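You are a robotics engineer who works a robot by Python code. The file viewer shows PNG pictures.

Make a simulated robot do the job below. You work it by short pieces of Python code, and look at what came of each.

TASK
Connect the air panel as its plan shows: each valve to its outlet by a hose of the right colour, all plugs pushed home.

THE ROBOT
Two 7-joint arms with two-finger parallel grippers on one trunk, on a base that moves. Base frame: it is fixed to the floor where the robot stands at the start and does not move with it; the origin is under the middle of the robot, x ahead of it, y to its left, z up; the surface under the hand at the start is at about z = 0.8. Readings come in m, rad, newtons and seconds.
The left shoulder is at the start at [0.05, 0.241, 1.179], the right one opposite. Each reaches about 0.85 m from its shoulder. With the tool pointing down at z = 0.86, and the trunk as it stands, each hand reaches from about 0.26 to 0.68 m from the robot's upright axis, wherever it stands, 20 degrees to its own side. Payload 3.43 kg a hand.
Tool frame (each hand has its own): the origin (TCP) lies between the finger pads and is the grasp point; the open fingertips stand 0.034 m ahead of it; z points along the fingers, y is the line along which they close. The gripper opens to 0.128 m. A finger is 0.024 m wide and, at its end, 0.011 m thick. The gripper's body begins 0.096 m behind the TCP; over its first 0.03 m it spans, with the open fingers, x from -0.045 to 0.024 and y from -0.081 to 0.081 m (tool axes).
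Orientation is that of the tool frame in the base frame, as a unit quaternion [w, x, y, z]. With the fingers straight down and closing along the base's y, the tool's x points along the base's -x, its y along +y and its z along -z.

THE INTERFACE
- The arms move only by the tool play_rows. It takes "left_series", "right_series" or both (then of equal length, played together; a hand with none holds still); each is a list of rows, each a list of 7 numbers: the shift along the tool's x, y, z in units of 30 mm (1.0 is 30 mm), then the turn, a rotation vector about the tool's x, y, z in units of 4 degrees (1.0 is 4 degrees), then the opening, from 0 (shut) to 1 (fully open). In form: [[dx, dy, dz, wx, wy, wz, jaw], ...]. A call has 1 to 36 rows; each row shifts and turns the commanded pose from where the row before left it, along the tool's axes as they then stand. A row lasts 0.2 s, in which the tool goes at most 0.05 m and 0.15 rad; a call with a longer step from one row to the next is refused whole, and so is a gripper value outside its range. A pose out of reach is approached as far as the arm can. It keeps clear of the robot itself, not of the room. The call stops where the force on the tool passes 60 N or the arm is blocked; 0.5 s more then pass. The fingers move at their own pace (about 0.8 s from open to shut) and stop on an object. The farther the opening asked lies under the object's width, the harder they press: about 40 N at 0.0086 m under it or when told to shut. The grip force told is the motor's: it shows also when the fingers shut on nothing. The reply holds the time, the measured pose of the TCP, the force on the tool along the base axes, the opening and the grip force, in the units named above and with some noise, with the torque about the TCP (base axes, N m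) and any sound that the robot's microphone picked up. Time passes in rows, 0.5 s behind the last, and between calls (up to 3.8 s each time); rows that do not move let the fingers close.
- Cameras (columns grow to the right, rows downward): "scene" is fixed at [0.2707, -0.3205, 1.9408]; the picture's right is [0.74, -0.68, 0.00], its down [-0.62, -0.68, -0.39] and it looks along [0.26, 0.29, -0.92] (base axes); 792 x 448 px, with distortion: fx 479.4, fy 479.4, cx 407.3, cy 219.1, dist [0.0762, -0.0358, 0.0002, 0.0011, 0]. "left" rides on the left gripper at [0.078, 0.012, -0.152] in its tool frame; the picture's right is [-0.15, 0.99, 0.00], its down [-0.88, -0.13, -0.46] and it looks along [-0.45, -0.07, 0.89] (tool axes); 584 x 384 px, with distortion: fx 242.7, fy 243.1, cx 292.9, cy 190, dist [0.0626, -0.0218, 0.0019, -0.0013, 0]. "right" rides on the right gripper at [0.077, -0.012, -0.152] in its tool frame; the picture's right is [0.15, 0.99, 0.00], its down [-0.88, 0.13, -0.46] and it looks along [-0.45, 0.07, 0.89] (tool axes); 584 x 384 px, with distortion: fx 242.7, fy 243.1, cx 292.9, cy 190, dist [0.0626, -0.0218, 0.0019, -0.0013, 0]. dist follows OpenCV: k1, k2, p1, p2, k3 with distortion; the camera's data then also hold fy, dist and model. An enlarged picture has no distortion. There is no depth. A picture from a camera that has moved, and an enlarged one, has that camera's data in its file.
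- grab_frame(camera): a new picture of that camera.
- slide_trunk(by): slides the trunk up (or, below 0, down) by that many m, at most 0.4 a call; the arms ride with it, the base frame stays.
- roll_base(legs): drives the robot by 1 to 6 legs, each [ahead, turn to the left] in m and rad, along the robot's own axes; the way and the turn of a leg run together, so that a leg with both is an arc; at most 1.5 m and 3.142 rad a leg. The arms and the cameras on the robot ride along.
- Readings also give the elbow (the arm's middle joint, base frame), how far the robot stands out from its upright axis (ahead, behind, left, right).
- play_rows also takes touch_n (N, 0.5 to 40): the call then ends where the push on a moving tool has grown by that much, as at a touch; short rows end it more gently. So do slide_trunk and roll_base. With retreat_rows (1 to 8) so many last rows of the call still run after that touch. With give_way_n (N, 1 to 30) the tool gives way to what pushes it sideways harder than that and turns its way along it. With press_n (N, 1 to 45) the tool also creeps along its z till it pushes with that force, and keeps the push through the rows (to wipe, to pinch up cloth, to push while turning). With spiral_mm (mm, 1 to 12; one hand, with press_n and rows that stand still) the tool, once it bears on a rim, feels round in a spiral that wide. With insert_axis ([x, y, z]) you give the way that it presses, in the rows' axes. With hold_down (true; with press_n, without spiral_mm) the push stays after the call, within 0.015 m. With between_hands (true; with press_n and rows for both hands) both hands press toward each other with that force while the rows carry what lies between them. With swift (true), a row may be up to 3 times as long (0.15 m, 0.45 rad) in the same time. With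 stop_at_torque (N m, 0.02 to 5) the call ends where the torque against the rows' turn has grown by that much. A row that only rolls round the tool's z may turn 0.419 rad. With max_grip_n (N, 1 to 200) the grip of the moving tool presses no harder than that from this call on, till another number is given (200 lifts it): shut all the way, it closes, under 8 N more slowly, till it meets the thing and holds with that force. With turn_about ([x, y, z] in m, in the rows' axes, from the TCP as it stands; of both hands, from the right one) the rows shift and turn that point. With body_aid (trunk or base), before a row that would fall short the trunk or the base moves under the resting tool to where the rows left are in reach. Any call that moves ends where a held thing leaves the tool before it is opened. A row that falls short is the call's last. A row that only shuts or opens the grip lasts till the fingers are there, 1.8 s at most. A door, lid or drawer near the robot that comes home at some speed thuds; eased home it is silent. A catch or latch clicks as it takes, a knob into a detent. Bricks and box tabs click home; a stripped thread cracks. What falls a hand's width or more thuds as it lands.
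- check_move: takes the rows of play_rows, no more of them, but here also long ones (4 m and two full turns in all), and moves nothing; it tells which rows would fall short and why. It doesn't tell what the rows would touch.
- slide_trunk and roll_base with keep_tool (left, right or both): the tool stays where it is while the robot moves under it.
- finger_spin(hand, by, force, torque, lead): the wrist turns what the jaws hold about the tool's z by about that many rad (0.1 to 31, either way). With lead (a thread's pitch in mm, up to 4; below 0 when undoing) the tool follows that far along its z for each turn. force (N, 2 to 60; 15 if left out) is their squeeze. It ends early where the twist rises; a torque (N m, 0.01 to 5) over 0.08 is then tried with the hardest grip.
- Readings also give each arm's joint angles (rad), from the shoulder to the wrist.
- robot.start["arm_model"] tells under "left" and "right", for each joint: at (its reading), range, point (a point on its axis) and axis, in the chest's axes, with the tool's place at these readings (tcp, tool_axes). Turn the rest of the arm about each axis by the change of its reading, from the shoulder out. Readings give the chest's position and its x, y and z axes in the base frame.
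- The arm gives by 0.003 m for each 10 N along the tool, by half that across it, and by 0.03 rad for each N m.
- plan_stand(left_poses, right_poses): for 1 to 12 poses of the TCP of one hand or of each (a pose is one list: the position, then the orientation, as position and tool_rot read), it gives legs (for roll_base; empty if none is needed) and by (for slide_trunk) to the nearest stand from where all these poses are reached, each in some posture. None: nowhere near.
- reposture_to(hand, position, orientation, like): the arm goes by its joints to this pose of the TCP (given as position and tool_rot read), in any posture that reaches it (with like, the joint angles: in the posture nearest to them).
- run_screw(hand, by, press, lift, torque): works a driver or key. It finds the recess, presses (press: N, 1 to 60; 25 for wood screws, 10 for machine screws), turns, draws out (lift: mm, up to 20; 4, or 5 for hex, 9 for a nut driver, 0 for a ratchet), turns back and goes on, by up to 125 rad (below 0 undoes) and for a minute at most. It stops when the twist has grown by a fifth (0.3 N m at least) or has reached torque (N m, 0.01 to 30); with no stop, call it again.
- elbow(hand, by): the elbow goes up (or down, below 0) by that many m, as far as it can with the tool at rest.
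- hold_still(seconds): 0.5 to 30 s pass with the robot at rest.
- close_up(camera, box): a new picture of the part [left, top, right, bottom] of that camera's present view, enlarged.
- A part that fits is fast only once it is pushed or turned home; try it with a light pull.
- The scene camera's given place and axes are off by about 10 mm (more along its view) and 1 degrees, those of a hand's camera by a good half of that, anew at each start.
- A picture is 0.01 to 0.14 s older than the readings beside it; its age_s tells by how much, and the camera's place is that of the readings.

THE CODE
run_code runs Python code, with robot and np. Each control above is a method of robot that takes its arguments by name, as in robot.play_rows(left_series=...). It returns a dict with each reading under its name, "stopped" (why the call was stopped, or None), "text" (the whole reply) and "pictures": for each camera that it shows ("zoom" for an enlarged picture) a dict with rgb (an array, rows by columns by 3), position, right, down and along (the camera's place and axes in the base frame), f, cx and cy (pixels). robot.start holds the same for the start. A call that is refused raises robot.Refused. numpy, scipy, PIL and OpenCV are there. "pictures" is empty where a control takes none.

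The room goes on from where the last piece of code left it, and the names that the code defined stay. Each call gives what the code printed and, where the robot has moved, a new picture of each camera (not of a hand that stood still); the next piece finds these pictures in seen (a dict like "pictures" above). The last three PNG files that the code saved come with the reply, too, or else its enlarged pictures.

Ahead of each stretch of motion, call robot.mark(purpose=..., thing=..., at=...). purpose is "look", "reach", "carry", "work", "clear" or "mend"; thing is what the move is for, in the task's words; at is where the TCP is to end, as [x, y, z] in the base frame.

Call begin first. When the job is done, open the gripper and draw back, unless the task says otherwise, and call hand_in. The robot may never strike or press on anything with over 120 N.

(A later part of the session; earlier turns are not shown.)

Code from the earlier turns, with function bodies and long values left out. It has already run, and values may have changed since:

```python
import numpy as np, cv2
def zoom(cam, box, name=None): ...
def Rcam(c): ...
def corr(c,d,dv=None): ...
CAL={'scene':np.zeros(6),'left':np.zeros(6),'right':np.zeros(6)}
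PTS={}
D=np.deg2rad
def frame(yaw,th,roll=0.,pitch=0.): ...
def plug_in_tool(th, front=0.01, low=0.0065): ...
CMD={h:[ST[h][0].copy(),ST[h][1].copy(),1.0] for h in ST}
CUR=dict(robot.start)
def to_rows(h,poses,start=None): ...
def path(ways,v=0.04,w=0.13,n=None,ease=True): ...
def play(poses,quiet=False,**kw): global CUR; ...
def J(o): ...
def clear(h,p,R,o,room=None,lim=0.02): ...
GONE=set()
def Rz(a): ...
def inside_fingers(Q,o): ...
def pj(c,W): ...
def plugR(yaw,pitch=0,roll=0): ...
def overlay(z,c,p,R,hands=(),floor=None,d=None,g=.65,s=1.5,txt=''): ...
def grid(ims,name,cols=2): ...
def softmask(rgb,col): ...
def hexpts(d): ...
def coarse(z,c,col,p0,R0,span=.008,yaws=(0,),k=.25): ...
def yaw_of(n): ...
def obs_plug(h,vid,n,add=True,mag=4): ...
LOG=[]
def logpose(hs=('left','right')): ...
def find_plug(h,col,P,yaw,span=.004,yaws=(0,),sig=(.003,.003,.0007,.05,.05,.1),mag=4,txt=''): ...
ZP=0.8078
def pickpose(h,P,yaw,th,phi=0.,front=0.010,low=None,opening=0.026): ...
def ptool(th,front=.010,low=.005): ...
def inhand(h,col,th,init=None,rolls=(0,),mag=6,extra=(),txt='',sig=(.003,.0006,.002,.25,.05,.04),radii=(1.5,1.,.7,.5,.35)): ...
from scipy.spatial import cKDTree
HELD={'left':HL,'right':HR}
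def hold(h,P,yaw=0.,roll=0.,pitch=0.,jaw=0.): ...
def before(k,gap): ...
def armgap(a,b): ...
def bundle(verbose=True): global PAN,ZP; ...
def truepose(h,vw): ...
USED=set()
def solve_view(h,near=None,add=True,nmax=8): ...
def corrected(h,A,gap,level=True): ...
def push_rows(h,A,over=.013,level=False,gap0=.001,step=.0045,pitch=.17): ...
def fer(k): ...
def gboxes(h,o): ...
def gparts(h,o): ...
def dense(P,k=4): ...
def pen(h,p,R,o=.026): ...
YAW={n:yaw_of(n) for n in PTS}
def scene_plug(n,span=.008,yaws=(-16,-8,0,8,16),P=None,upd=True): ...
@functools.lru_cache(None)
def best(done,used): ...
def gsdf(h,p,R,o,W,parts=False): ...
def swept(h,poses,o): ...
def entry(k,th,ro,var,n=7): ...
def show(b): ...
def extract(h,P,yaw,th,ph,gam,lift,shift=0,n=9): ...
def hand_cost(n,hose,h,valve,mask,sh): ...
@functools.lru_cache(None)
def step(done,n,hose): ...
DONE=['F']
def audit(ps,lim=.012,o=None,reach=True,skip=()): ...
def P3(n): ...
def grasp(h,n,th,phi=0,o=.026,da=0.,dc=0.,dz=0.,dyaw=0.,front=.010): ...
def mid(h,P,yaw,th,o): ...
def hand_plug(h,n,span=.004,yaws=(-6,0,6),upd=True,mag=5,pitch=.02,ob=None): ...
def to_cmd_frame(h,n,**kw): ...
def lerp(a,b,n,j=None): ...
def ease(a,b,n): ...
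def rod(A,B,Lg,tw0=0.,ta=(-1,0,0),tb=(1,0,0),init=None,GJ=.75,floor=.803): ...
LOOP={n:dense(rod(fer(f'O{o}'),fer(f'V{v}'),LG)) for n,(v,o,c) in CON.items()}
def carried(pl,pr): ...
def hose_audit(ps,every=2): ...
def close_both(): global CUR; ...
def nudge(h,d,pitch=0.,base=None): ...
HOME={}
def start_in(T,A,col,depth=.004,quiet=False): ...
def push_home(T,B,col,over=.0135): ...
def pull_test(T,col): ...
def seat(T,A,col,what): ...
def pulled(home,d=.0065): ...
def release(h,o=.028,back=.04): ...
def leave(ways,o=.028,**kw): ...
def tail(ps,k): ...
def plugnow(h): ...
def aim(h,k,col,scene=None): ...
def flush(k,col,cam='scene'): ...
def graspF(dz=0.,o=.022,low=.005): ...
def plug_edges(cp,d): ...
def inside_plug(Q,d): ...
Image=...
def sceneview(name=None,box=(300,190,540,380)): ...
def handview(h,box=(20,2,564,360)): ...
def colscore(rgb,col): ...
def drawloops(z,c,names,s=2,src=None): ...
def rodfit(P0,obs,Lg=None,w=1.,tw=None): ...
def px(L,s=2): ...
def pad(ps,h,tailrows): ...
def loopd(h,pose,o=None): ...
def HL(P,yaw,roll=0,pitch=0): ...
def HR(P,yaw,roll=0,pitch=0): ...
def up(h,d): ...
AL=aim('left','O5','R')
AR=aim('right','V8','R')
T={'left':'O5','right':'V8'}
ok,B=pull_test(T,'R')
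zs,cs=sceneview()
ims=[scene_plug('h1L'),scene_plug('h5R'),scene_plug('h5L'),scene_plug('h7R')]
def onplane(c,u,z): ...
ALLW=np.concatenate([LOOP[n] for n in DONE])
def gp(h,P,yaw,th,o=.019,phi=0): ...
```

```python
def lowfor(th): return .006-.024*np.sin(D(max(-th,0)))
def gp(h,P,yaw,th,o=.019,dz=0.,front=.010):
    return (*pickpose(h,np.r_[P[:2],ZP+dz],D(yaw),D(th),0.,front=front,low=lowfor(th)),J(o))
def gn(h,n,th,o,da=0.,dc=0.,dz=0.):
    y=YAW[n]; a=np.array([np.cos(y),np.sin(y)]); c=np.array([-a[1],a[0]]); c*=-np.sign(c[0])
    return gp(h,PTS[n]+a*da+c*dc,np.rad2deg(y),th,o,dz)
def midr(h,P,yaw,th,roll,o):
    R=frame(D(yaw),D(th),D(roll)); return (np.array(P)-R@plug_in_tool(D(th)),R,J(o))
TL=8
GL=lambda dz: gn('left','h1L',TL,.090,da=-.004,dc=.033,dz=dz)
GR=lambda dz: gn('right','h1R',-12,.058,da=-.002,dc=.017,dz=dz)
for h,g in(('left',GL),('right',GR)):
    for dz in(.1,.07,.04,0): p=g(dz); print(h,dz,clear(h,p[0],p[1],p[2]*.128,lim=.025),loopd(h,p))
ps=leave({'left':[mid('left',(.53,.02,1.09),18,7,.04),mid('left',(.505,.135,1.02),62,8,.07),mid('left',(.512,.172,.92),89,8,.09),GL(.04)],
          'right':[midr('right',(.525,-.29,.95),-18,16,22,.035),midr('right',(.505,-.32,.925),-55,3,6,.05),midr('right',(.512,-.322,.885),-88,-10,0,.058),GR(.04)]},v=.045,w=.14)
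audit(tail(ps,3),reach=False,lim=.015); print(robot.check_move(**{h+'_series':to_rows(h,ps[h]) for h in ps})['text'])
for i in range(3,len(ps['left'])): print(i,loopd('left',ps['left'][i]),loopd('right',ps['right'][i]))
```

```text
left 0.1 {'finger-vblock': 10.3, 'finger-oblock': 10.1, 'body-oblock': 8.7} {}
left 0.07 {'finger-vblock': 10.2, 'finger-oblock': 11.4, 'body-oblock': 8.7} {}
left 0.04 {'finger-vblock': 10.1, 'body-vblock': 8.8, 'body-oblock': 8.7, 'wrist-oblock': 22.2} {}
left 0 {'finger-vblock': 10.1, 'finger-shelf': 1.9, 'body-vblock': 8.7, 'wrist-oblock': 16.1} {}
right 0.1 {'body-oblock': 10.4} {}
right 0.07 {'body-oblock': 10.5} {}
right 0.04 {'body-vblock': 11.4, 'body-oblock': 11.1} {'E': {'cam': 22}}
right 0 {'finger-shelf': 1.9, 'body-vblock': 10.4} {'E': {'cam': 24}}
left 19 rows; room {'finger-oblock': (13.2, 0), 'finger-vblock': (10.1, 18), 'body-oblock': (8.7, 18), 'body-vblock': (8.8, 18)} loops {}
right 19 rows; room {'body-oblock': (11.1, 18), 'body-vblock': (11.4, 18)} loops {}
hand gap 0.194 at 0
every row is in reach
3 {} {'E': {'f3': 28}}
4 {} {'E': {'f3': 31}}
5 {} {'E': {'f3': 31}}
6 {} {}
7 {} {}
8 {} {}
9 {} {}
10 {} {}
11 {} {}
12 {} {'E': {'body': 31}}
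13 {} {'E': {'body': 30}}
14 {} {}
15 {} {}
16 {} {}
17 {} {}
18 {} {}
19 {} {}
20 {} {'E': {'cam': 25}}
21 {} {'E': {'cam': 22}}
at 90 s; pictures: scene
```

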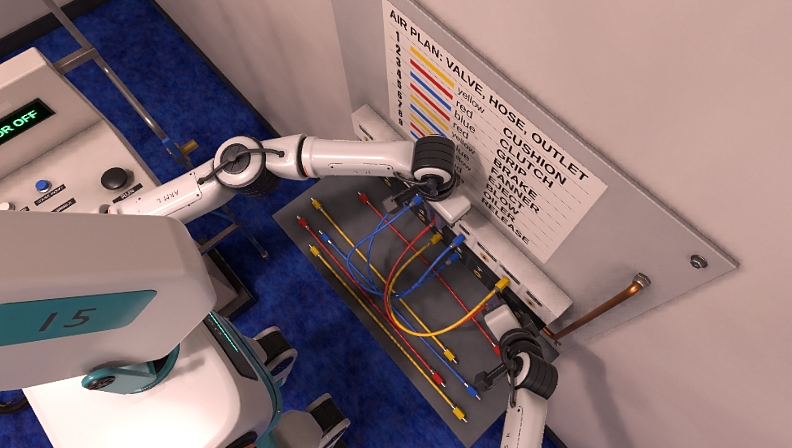

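```python
ps=leave({'left':[mid('left',(.528,.02,1.09),18,7,.04),mid('left',(.50,.135,1.02),62,8,.07),mid('left',(.508,.172,.92),89,8,.09),GL(.04)],
          'right':[midr('right',(.525,-.29,.95),-18,16,22,.035),midr('right',(.503,-.324,.925),-55,3,6,.05),midr('right',(.509,-.324,.885),-88,-10,0,.058),GR(.04)]},v=.045,w=.14)
robot.mark(purpose='reach',thing='red hose for valve 4 to BRAKE',at=GL(0)[0].tolist())
r=play(ps); print([l for l in r['text'].split('\n') if 'heard' in l])
ims=[to_cmd_frame('left','h1L'),to_cmd_frame('right','h1R')]
grid(ims,'a.png',2); logpose()
SF=robot.grab_frame(camera='scene')['pictures']['scene']
grid([flush(k,c) for k,c in(('O5','R'),('O4','B'),('O6','B'),('V5','Y'))],'b.png',2)
```

```text
t 95.5 stopped: None
  left [0.5168 0.1641 0.8756] err mm [-0.4 -0.4 -1.7] rot err deg [-0.14  0.13  0.06] F [0.0, 0.6, 0.1] open 0.0924 grip 0.1 q [1.627, 0.449, -1.885, 1.433, -1.553, 1.408, -0.564]
  right [ 0.5176 -0.3273  0.8751] err mm [ 1.1 -1.9 -2.6] rot err deg [-0.04  0.34 -0.21] F [-0.3, -0.2, 0.6] open 0.0583 grip 0.1 q [1.716, 0.929, -2.04, 1.417, -1.225, 1.141, -1.105]
  | left joints allow a turn about the tool's z of: [2.443, -3.491]
  | right joints allow a turn about the tool's z of: [4.189, -1.92]
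[]
left h1L [0.5496 0.1767 0.8077] moved [-0.3  0.8 -0.3] yaw 91.4 pitch 0.2 163 0.85
right h1R [ 0.5341 -0.3225  0.8081] moved [0.3 1.2 0.1] yaw -95.5 pitch 0.9 169 0.86
left cam-cmd [-0.2  0.2 -0.4] read-cmd [-0.4 -0.4 -1.7] rot [-0.21  0.12  0.03]
right cam-cmd [ 2.7 -0.5 -2.2] read-cmd [ 1.1 -1.9 -2.6] rot [-0.03  0.28 -0.12]
O5 gap to face mm 0.2 inl 0.87
O4 gap to face mm 0.5 inl 0.89
O6 gap to face mm 0.2 inl 0.87
V5 gap to face mm -0.1 inl 0.79
at 96 s; pictures: scene, right, left, a.png, b.png
```

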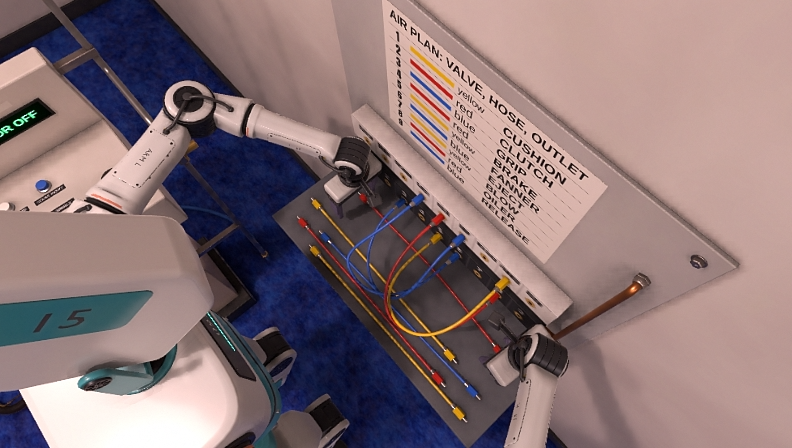

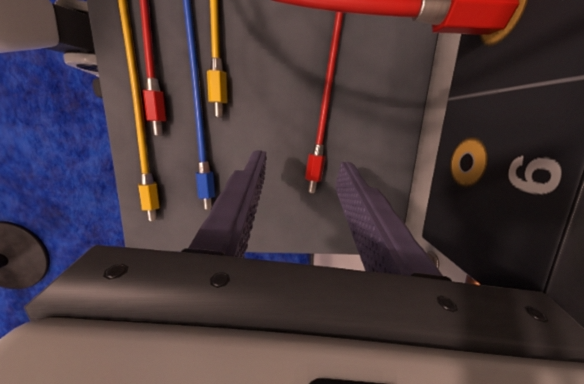

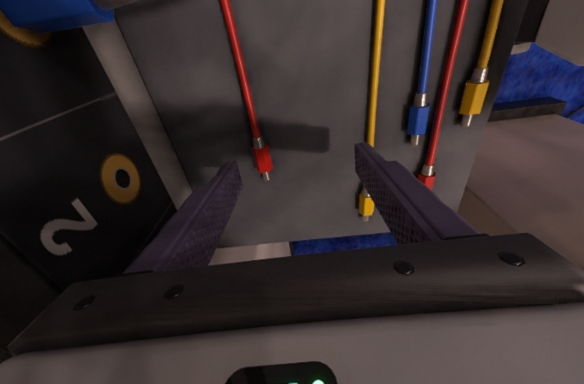

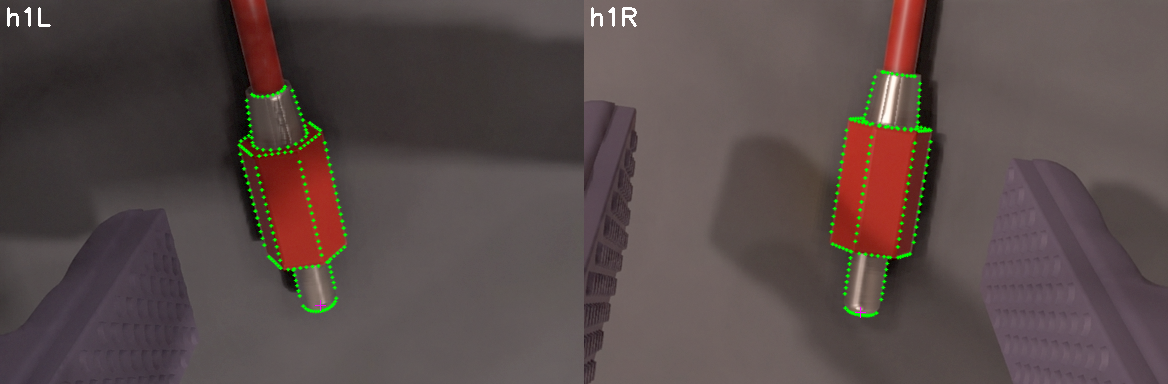

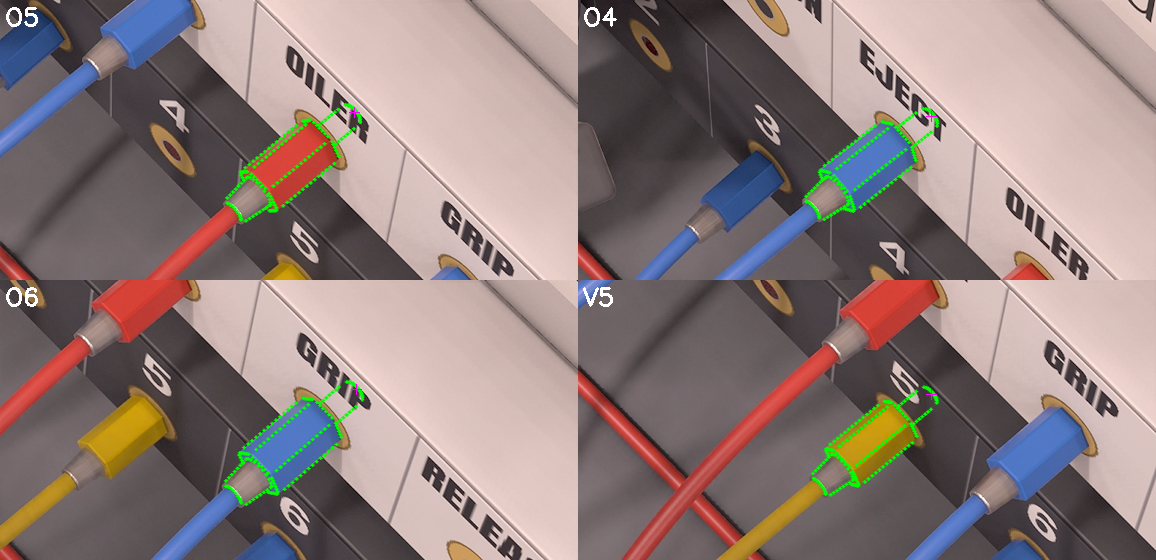

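```python
gL=GL(.0006); gR=GR(.0014)
robot.mark(purpose='reach',thing='red hose for valve 4 to BRAKE',at=gL[0].tolist())
r=play({'left':ease(tuple(CMD['left']),gL,3),'right':ease(tuple(CMD['right']),gR,3)},touch_n=None) if False else play({'left':ease(tuple(CMD['left']),gL,4),'right':ease(tuple(CMD['right']),gR,4)})
if max(abs(r[h+'_contact_force'][2]) for h in('left','right'))<8 and not r['stopped']:
    r=close_both()
    def pinit(th): return plug_in_tool(D(th),.010,lowfor(th)),ptool(D(th))[1]
    HELD['left'],a=inhand('left','R',D(TL),rolls=(0,D(30)))
    p0,R0=pinit(-12); HELD['right'],b=inhand('right','R',D(-12),init=(p0,R0),rolls=(0,D(30)))
    grid([a,b],'a.png',2)
zs,cs=sceneview(box=(300,170,560,400)); Image.fromarray(drawloops(zs,cs,DONE,1.5)).save('b.png')
```

```text
t 96.8 stopped: None
  left [0.518  0.1652 0.8397] err mm [0.9 0.1 1.8] rot err deg [-0.13 -0.03  0.11] F [0.2, -0.3, 1.0] open 0.0895 grip 0.1 q [1.557, 0.429, -1.908, 1.393, -1.597, 1.347, -0.565]
  right [ 0.5165 -0.3252  0.8366] err mm [ 2.3 -1.5 -2.5] rot err deg [-0.04  0.34 -0.06] F [0.2, 0.1, 0.1] open 0.0583 grip 0.0 q [1.634, 0.909, -2.046, 1.393, -1.244, 1.065, -1.115]
  | left joints allow a turn about the tool's z of: [2.443, -3.491]
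  | right joints allow a turn about the tool's z of: [4.189, -1.92]
t 98.5 stopped: None
  left [0.518  0.1654 0.8397] err mm [0.9 0.3 1.8] rot err deg [-0.22  0.05  0.11] F [0.0, 0.4, 0.1] open 0.0143 grip 40.0 q [1.557, 0.429, -1.908, 1.395, -1.597, 1.347, -0.565]
  right [ 0.5167 -0.3252  0.8371] err mm [ 2.5 -1.5 -2. ] rot err deg [-0.12  0.27 -0.07] F [-0.4, 0.6, -0.6] open 0.0143 grip 40.2 q [1.634, 0.909, -2.044, 1.393, -1.244, 1.065, -1.115]
  | left joints allow a turn about the tool's z of: [2.443, -3.491]
  | right joints allow a turn about the tool's z of: [4.189, -1.92]
left plug in tool [-4.1  0.2 30.6] vs plan (a,side,up) [1.7 0.2 0.6] yaw -0.6 pitch -0.2 roll 0.0 128 0.82
right plug in tool [-2.6 -0.5 31.4] vs plan (a,side,up) [ 1.4 -0.5 -5.5] yaw 0.3 pitch 3.0 roll -0.4 94 0.89
at 99 s; pictures: scene, right, left, a.png, b.png
```

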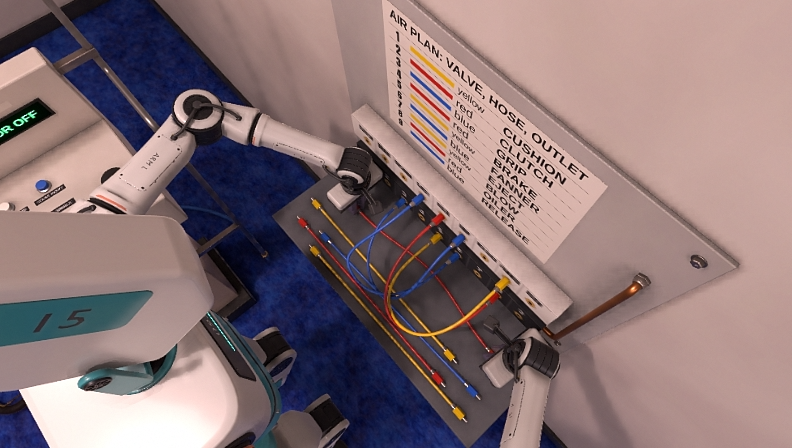

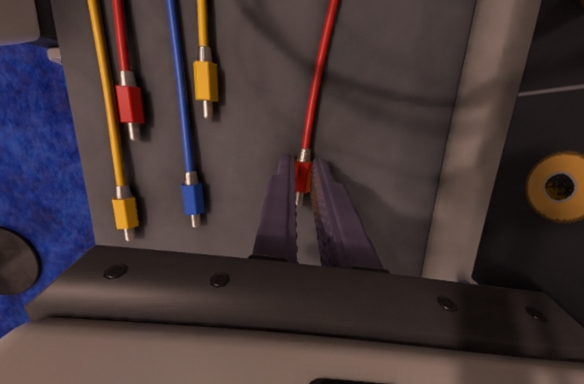

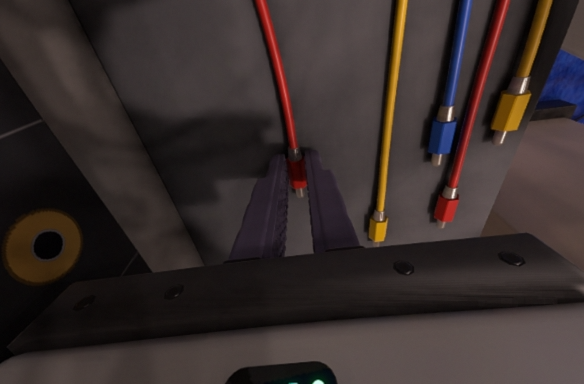

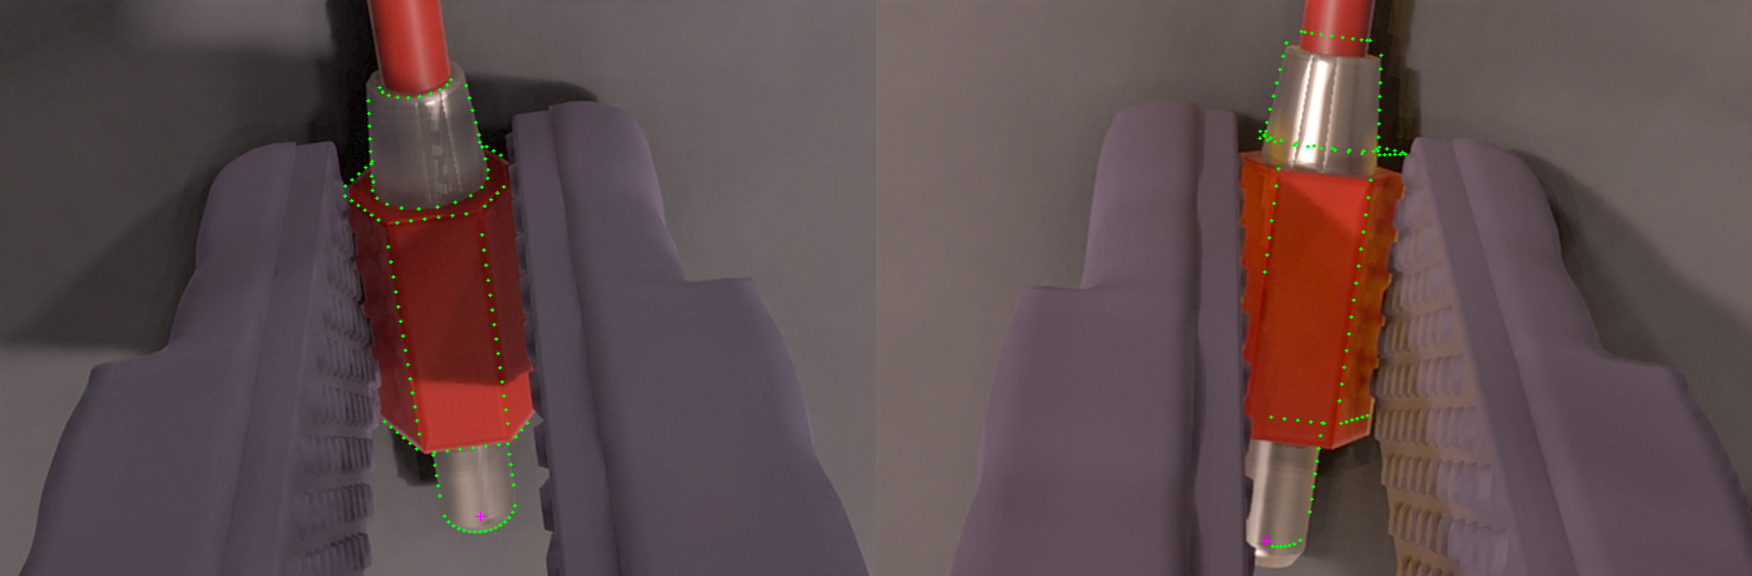

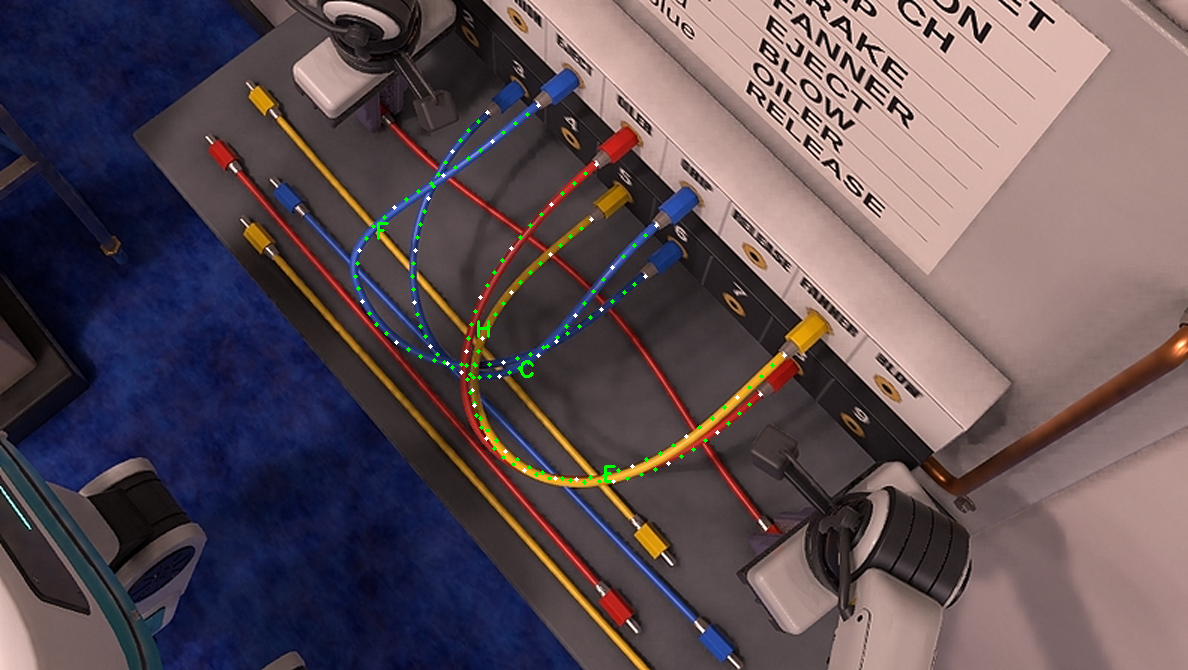

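```python
p0,R0=pinit(-12); HELD['right'],b=inhand('right','R',D(-12),init=(p0+R0[:,0]*.003,R0),sig=(.003,.0006,.001,.1,.004,.02)); Image.fromarray(b).save('a.png')
cL,yL=plugnow('left'); cR,yR=plugnow('right'); print(cL,yL,cR,yR,np.linalg.norm(cL-cR))
SET=np.array([.465,-.385,cR[2]])
WL=[up('left',[-.004,0,.045]),HL((.475,.158,.882),92),HL((.40,.118,.885),97),HL((.355,.090,.885),100)]
WR=[up('right',[-.003,0,.035]),HR((.50,-.336,.856),-87),HR((.474,-.372,.842),-75),HR(SET+[0,0,.0002],-70)]
ps=path({'left':WL,'right':WR},v=.035,w=.12); audit(ps,lim=.012)
for i in range(len(ps['left'])):
    c=[ps[h][i][0]+ps[h][i][1]@HELD[h][0] for h in('left','right')]; print(i,round(np.linalg.norm(c[0]-c[1]),4),loopd('left',ps['left'][i]),loopd('right',ps['right'][i]))
hose_audit(ps,2)
```

```text
right plug in tool [-3.6 -0.7 28.8] vs plan (a,side,up) [ 2.8 -0.7 -3.1] yaw 0.5 pitch 0.4 roll -0.6 114 0.81
[0.5168 0.1734 0.8081] 90.87496862918879 [ 0.5137 -0.3211  0.8102] -95.00103996502065 0.49454930830863336
left 8 rows; room {'body-vblock': (9.6, 0)} loops {}
right 8 rows; room {'finger-shelf': (3.4, 7)} loops {}
hand gap 0.301 at 0
every row is in reach
0 0.4945 {} {'E': {'cam': 18}}
1 0.4946 {} {'E': {'cam': 21}}
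2 0.4951 {'F': {'cam': 29}} {}
3 0.4962 {'F': {'cam': 24}} {}
4 0.4979 {'F': {'cam': 29}} {}
5 0.4971 {} {}
6 0.4945 {} {}
7 0.4932 {'F': {'body': 32}} {}
0 span 0.452 low [ 0.521 -0.074  0.799] mid [ 0.521 -0.074  0.799] minx 0.515 {'C': 0.1, 'E': 0.125, 'F': 0.122, 'H': 0.099}
2 span 0.452 low [ 0.496 -0.125  0.838] mid [ 0.494 -0.083  0.84 ] minx 0.485 {'C': 0.045, 'E': 0.08, 'F': 0.082, 'H': 0.07}
4 span 0.455 low [ 0.46  -0.217  0.847] mid [ 0.449 -0.113  0.852] minx 0.428 {'C': 0.025, 'E': 0.065, 'F': 0.062, 'H': 0.066}
6 span 0.452 low [ 0.432 -0.262  0.818] mid [ 0.408 -0.141  0.829] minx 0.371 {'C': 0.042, 'E': 0.083, 'F': 0.07, 'H': 0.089}
at 99 s; pictures: scene, a.png
```

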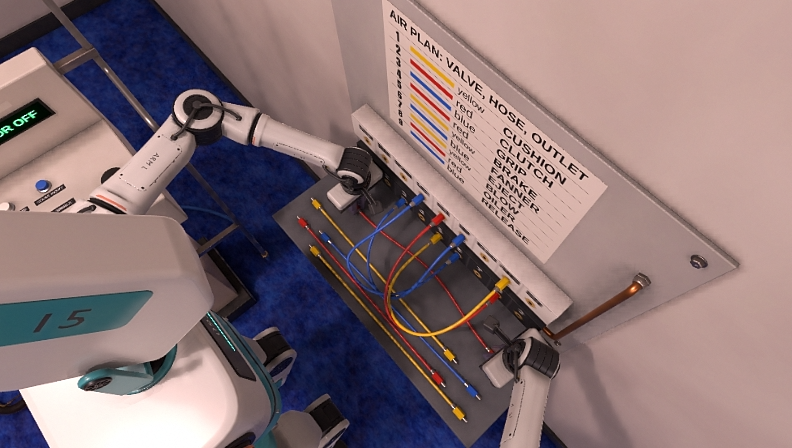

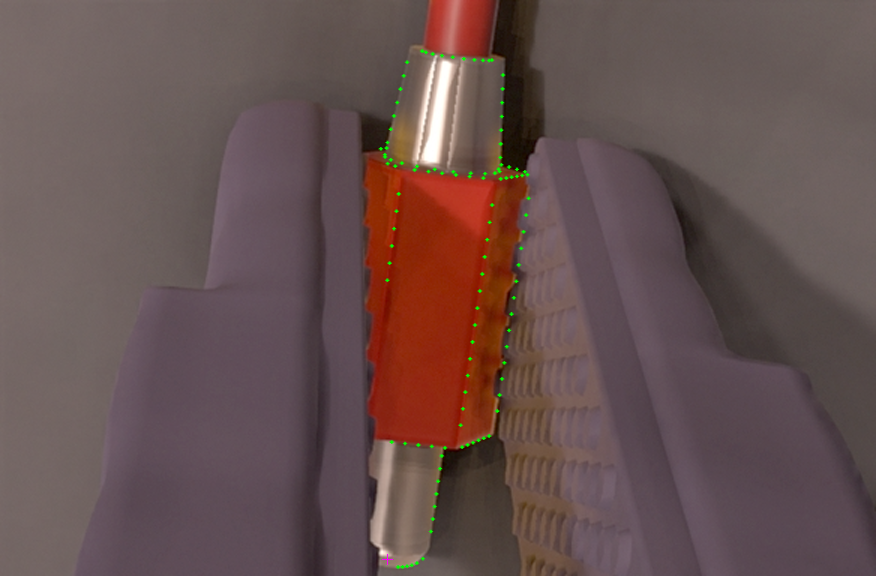

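```python
WL=[up('left',[-.004,-.001,.045]),HL((.475,.154,.882),92),HL((.40,.113,.885),97),HL((.355,.090,.885),100)]
ps=path({'left':WL,'right':WR},v=.035,w=.12)
print([round(np.linalg.norm(ps['left'][i][0]+ps['left'][i][1]@HELD['left'][0]-ps['right'][i][0]-ps['right'][i][1]@HELD['right'][0]),4) for i in range(len(ps['left']))])
e=ps['right'][-1]
tilt=[(e[0],e[1],J(.020))]+[gp('right',SET,-70,th,.020,dz=.0028,front=f) for th,f in((-7,.0075),(0,.008),(7.5,.009),(14.5,.0095),(20.5,.010),(23,.010))]
ps['right']+=tilt; ps['left']+=[ps['left'][-1]]*len(tilt)
audit(ps,lim=.006); print([loopd('right',p) for p in tilt])
robot.mark(purpose='carry',thing='red hose plug to the free shelf corner, to grip it at a tilt',at=tilt[-1][0].tolist())
r=play(ps); print([l for l in r['text'].split('\n') if 'heard' in l])
PTS['h1R']=SET[:2].copy(); YAW['h1R']=D(-70)
im=to_cmd_frame('right','h1R',span=.006,pitch=.06); logpose(('right',)); Image.fromarray(im).save('a.png'); print(PTS['h1R'])
zs,cs=sceneview(box=(300,190,560,420)); Image.fromarray(drawloops(zs,cs,DONE,1.5)).save('b.png')
```

```text
[np.float64(0.4944), np.float64(0.4934), np.float64(0.4918), np.float64(0.4912), np.float64(0.4923), np.float64(0.4924), np.float64(0.4926), np.float64(0.4932)]
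left 15 rows; room {} loops {}
right 15 rows; room {'finger-shelf': (3.4, 7)} loops {}
hand gap 0.197 at 14
every row is in reach
[{}, {}, {}, {}, {'E': {'cam': 26}}, {'E': {'cam': 20, 'wrist': 29}}, {'E': {'cam': 19, 'wrist': 21}}]
t 102.4 stopped: None
  left [0.3571 0.0824 0.9162] err mm [0.4 0.7 1.5] rot err deg [-0.28  0.21 -0.21] F [0.6, 0.2, 0.4] open 0.0143 grip 40.4 q [1.724, 0.389, -1.831, 1.977, -1.491, 1.47, 0.168]
  right [ 0.4615 -0.3714  0.8398] err mm [ 1.4  0.1 -0.9] rot err deg [ 0.01 -0.25  0.01] F [-0.3, 0.5, -0.3] open 0.0205 grip 0.1 q [1.738, 0.922, -2.196, 1.84, -1.957, 1.302, -0.89]
  | left joints allow a turn about the tool's z of: [3.142, -2.793]
  | right joints allow a turn about the tool's z of: [4.014, -2.094]
[]
right h1R [ 0.4664 -0.3865  0.8081] moved [ 1.4 -1.5  0.2] yaw -73.3 pitch -1.0 149 0.89
right cam-cmd [ 1.5 -0.8 -0.8] read-cmd [ 1.4  0.1 -0.9] rot [ 0.16 -0.16 -0.06]
[ 0.4648 -0.3857]
at 102 s; pictures: scene, right, left, a.png, b.png
```

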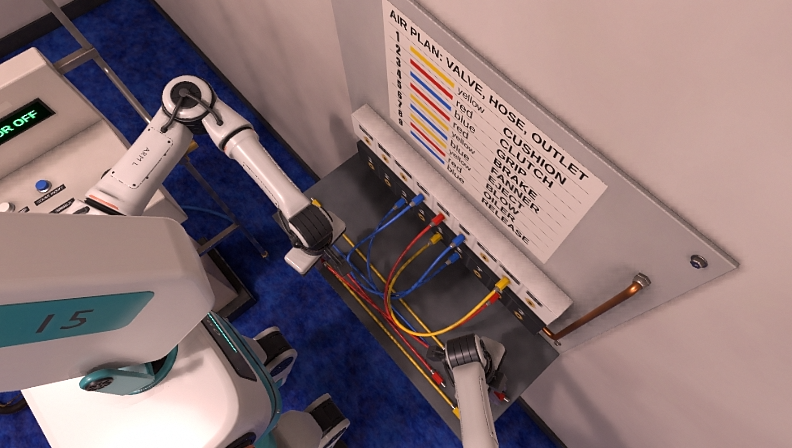

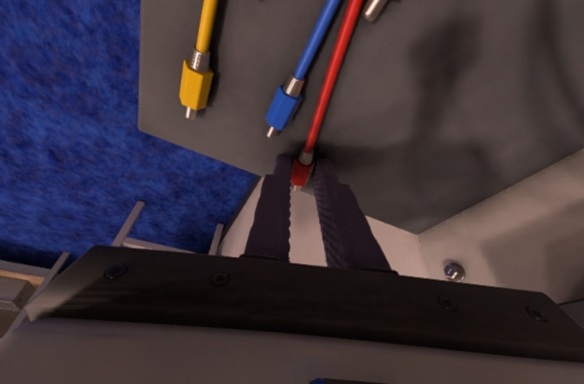

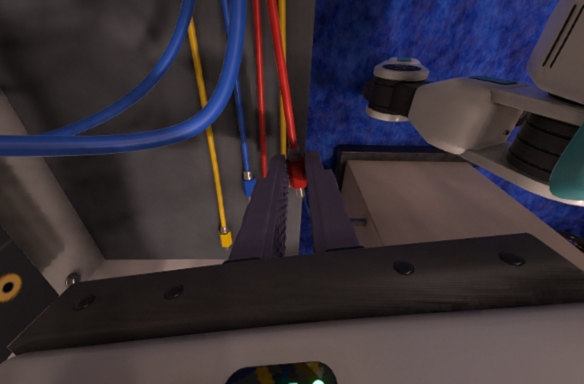

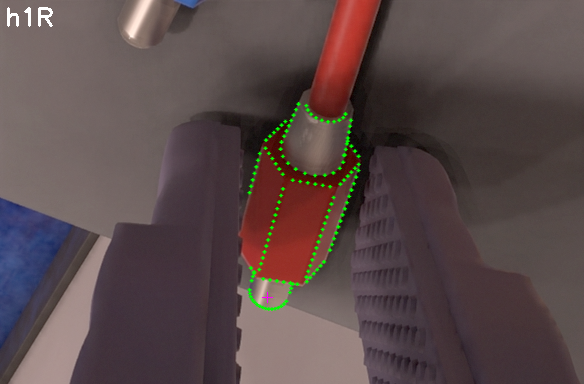

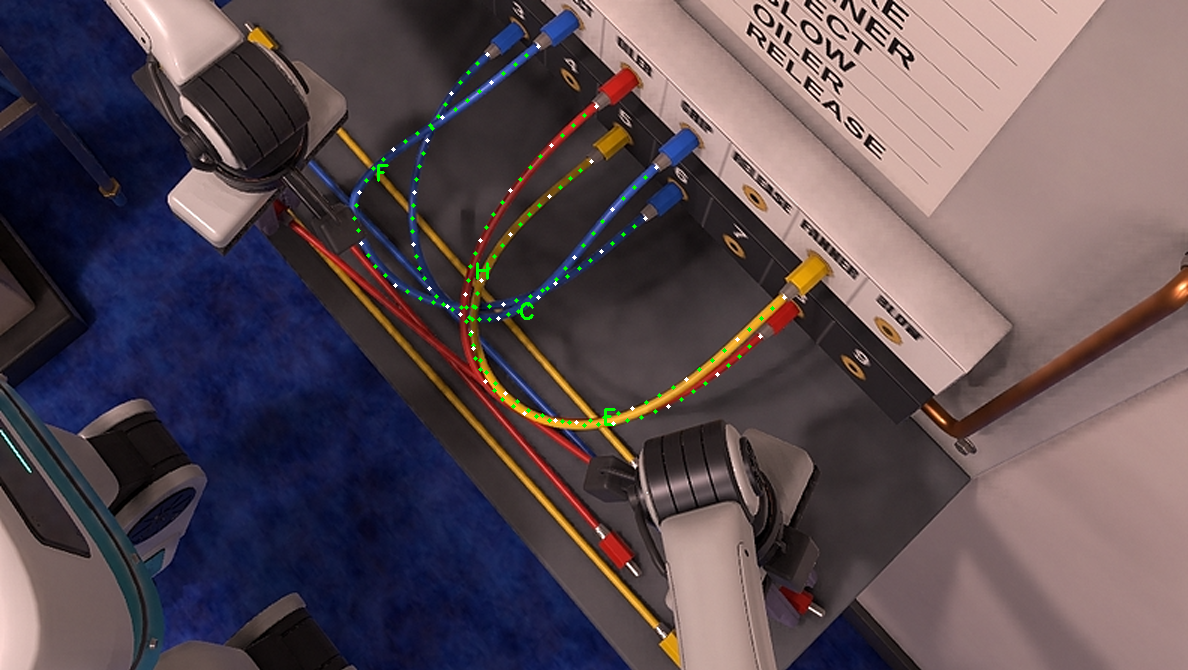

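```python
g=gp('right',PTS['h1R'],-70.5,23,.020,dz=.0003,front=.0095)
robot.mark(purpose='reach',thing='red hose plug for valve 4',at=g[0].tolist())
r=play({'right':[g,(g[0],g[1],0),(g[0],g[1],0)]})
HELD['right'],b=inhand('right','R',D(23),rolls=(0,)); HELD['left'],a=inhand('left','R',D(TL),init=HELD['left']); grid([a,b],'a.png',2)
print(plugnow('left'),plugnow('right'))
def gapinfo(a,b):
    A=gparts('left',.016); B=gparts('right',.016); best=(9,)
    for ka,Pa in A.items():
        t=cKDTree(Pa@a[1].T+a[0])
        for kb,Pb in B.items():
            d=t.query(Pb@b[1].T+b[0])[0].min()
            if d<best[0]: best=(round(d*1e3),ka,kb) if d*1e3<best[0]*1 or best[0]==9 else best
    return best
def gapinfo(a,b):
    A=gparts('left',.016); B=gparts('right',.016); out=[]
    for ka,Pa in A.items():
        t=cKDTree(Pa@a[1].T+a[0])
        for kb,Pb in B.items(): out.append((round(t.query(Pb@b[1].T+b[0])[0].min()*1e3),ka,kb))
    return sorted(out)[:3]
for rr in(-16,-19,-22,-25):
    g=HR(before('V4',-.013),0,rr); d=gsdf('right',g[0],g[1],.015,LOOP['D'][:30],True)
    print(rr,clear('right',g[0],g[1],.015,lim=.03),loopd('right',g),'own',{k:round((v-.003)*1e3) for k,v in d.items() if v<.03})
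    for rl in(-20,-35,-50): print('    ',rl,gapinfo(HL(before('O2',-.013),0,rl),g))
print(LOOP['D'][::8].round(3).tolist())
```

```text
t 103.4 stopped: None
  right [ 0.4618 -0.3725  0.8362] err mm [ 1.9 -0.7 -2. ] rot err deg [-0.01  0.    0.1 ] F [-0.4, -0.1, 0.4] open 0.0143 grip 40.2 q [1.731, 0.916, -2.197, 1.833, -1.957, 1.304, -0.883]
  | right joints allow a turn about the tool's z of: [4.014, -2.094]
right plug in tool [-2.7 -0.4 33.8] vs plan (a,side,up) [ 1.4 -0.4  0.9] yaw -0.9 pitch -0.9 roll -2.2 100 0.87
left plug in tool [-4.1  0.2 30.6] vs plan (a,side,up) [1.7 0.2 0.6] yaw -0.4 pitch -0.3 roll 0.1 130 0.88
(array([0.355 , 0.0899, 0.885 ]), np.float64(100.17763268124477)) (array([ 0.4647, -0.3867,  0.8082]), np.float64(-71.43915316543497))
-16 {'finger-vblock': 3.7, 'lump-oblock': 21.8} {'F': {'f3': -1, 'body': 5, 'lump': 28}, 'H': {'body': 32}} own {'body': 20}
     -20 [(20, 'body', 'wrist'), (20, 'finger', 'body'), (47, 'finger', 'lump')]
     -35 [(22, 'finger', 'body'), (42, 'body', 'wrist'), (49, 'finger', 'lump')]
     -50 [(24, 'finger', 'body'), (50, 'finger', 'lump'), (54, 'finger', 'finger')]
-19 {'finger-vblock': 3.7, 'lump-oblock': 21.8} {'F': {'f3': 4, 'body': 6}} own {'body': 13}
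     -20 [(15, 'body', 'wrist'), (21, 'finger', 'body'), (38, 'finger', 'lump')]
     -35 [(22, 'finger', 'body'), (34, 'body', 'wrist'), (41, 'finger', 'lump')]
     -50 [(23, 'finger', 'body'), (42, 'finger', 'lump'), (50, 'finger', 'finger')]
-22 {'finger-vblock': 3.7, 'lump-oblock': 21.8} {'C': {'f3': 31}, 'F': {'f3': 10, 'body': 7}} own {'body': 6}
     -20 [(14, 'body', 'wrist'), (22, 'finger', 'body'), (30, 'finger', 'lump')]
     -35 [(23, 'finger', 'body'), (27, 'body', 'wrist'), (34, 'finger', 'lump')]
     -50 [(24, 'finger', 'body'), (34, 'finger', 'lump'), (46, 'finger', 'wrist')]
-25 {'finger-vblock': 3.7, 'lump-oblock': 21.8} {'C': {'f3': 29}, 'F': {'f3': 15, 'body': 9}} own {'body': -1}
     -20 [(14, 'body', 'wrist'), (22, 'finger', 'lump'), (23, 'finger', 'body')]
     -35 [(23, 'body', 'wrist'), (24, 'finger', 'body'), (26, 'finger', 'lump')]
     -50 [(23, 'finger', 'body'), (26, 'finger', 'lump'), (41, 'body', 'wrist')]
[[0.555, 0.121, 1.036], [0.514, 0.124, 1.031], [0.475, 0.129, 1.019], [0.438, 0.13, 1.0], [0.406, 0.122, 0.976], [0.384, 0.101, 0.948], [0.382, 0.069, 0.922], [0.401, 0.036, 0.907], [0.434, 0.012, 0.905], [0.474, 0.002, 0.912], [0.514, -0.0, 0.921], [0.555, 0.001, 0.926]]
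at 103 s; pictures: scene, right, a.png
```

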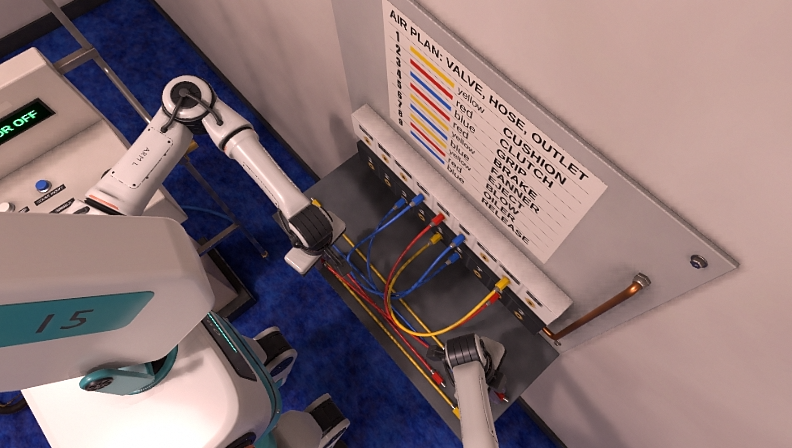

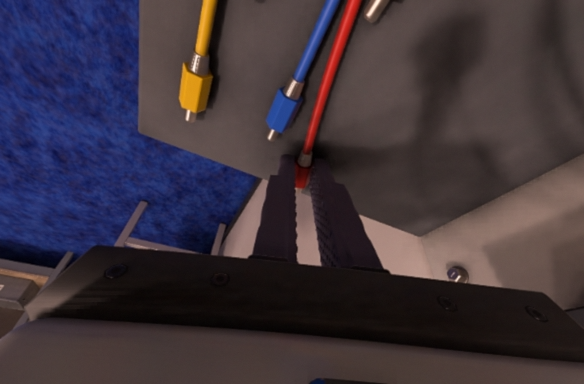

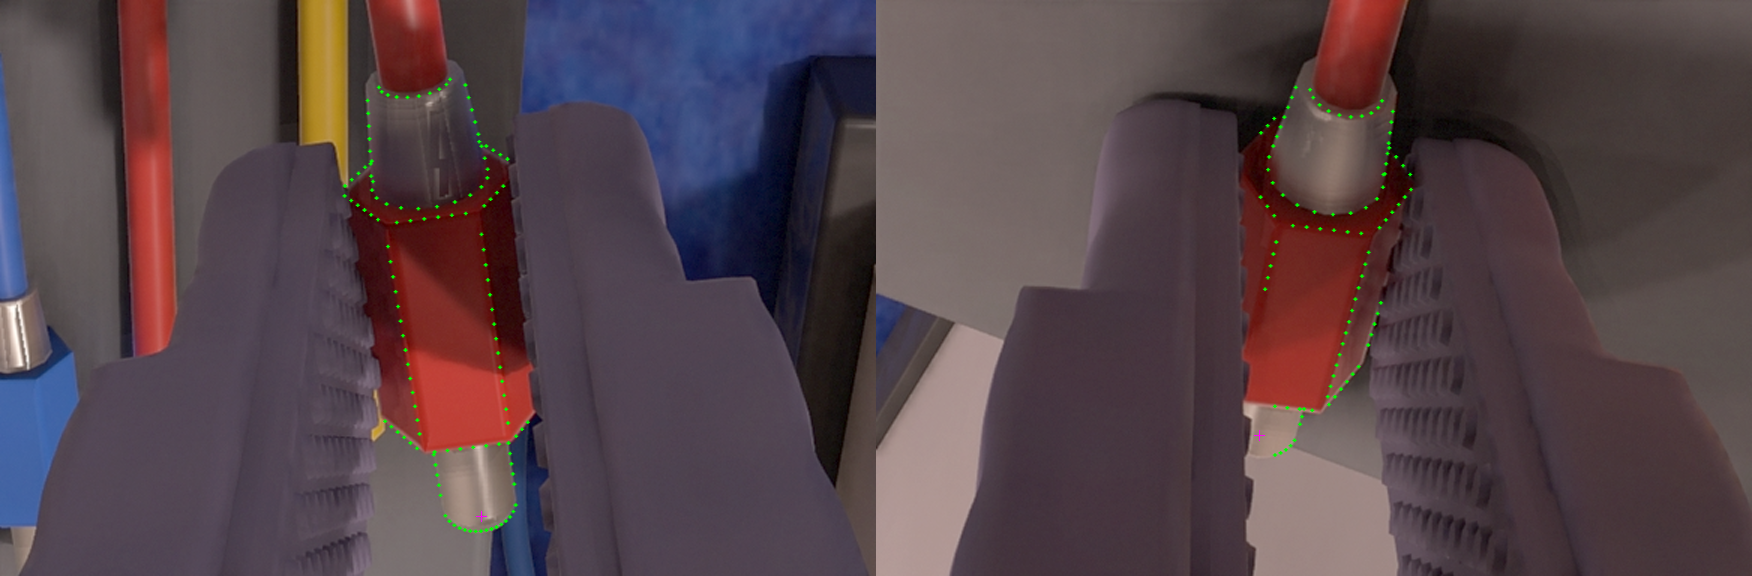

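```python
z=zoom('scene',[2,2,400,300],'a.png'); c=corr(z,CAL['scene'])
im=cv2.resize(z['rgb'],None,fx=2,fy=2,interpolation=cv2.INTER_CUBIC)
for x in range(0,im.shape[1],100): cv2.putText(im,str(x),(x,14),0,.45,(255,255,0),1); cv2.line(im,(x,16),(x,24),(255,255,0),1)
for y in range(100,im.shape[0],100): cv2.putText(im,str(y),(0,y),0,.45,(255,255,0),1); cv2.line(im,(30,y),(40,y),(255,255,0),1)
for zz in np.arange(0,1.41,.1):
    u=pj(c,np.array([[.258,.58,zz]]))[0]*2; cv2.circle(im,(int(u[0]),int(u[1])),3,(0,255,0),-1)
Image.fromarray(im).save('a.png'); cbig=c
print({k:v for k,v in CUR.items() if k not in('text','pictures')})
print(robot.start['arm_model']['left'])
print([ (round(l[1][0],3),round(l[1][1],3)) for l in LOG if l[0]=='left'])
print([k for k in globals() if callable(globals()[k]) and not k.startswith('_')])
```

```text
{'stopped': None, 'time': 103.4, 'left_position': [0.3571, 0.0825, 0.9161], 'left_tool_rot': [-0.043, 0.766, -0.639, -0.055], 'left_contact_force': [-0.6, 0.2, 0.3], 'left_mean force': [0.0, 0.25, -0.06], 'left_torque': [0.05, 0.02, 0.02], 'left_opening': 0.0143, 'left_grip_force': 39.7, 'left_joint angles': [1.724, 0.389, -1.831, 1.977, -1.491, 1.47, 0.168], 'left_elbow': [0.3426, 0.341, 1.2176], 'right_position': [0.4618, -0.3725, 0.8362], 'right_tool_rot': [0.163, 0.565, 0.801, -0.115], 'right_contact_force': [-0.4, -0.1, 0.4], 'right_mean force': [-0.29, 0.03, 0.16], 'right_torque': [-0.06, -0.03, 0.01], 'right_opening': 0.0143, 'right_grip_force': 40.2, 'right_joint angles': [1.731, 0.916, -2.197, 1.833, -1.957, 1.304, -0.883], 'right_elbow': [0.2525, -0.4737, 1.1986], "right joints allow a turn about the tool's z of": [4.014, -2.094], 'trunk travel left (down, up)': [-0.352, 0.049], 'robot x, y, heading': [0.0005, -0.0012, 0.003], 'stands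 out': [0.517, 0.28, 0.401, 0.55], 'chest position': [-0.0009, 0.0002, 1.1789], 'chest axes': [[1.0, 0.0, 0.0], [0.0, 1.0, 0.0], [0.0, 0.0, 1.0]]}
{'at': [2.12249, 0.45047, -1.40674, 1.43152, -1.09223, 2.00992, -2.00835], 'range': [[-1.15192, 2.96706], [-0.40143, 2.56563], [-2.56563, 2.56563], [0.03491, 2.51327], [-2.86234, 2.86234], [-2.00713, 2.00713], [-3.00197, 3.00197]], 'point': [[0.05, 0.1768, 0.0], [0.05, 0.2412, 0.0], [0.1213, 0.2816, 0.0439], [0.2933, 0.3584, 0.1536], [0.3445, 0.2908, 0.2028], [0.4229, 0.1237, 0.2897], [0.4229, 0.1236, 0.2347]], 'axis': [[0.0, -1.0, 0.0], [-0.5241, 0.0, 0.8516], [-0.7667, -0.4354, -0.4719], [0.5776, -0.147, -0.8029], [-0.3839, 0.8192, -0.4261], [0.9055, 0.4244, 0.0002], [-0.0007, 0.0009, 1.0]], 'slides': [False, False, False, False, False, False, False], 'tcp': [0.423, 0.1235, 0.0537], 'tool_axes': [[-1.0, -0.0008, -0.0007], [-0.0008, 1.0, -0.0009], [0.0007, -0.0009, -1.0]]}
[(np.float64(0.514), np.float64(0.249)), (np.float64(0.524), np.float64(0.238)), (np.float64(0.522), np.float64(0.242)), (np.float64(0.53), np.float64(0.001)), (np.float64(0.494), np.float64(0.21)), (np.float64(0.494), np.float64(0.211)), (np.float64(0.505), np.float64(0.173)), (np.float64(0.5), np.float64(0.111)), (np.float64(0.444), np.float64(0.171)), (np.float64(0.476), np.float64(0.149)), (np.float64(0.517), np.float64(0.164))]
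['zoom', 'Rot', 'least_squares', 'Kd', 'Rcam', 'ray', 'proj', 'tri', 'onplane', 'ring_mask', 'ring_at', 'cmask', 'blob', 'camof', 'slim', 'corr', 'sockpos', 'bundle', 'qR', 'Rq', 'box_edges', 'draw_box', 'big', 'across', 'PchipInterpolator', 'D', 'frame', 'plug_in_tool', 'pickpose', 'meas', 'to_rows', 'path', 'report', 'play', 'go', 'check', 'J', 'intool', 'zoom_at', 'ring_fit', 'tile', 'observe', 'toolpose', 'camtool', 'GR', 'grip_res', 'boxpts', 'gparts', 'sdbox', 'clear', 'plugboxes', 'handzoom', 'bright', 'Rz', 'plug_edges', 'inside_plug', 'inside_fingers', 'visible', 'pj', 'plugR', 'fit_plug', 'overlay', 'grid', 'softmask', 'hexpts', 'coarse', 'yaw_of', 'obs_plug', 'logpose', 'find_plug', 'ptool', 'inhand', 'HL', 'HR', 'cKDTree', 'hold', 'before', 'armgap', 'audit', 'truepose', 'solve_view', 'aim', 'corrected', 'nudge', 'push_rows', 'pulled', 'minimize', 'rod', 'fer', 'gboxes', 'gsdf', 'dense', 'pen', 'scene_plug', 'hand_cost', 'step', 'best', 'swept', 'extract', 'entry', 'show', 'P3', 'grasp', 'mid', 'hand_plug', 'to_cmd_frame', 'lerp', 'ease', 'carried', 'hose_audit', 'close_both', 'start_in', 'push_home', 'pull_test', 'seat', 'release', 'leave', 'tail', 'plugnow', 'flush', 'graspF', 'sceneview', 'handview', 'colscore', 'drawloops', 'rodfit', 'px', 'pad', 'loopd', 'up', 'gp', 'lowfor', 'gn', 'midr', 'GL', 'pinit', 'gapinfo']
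at 103 s; pictures: a.png
```

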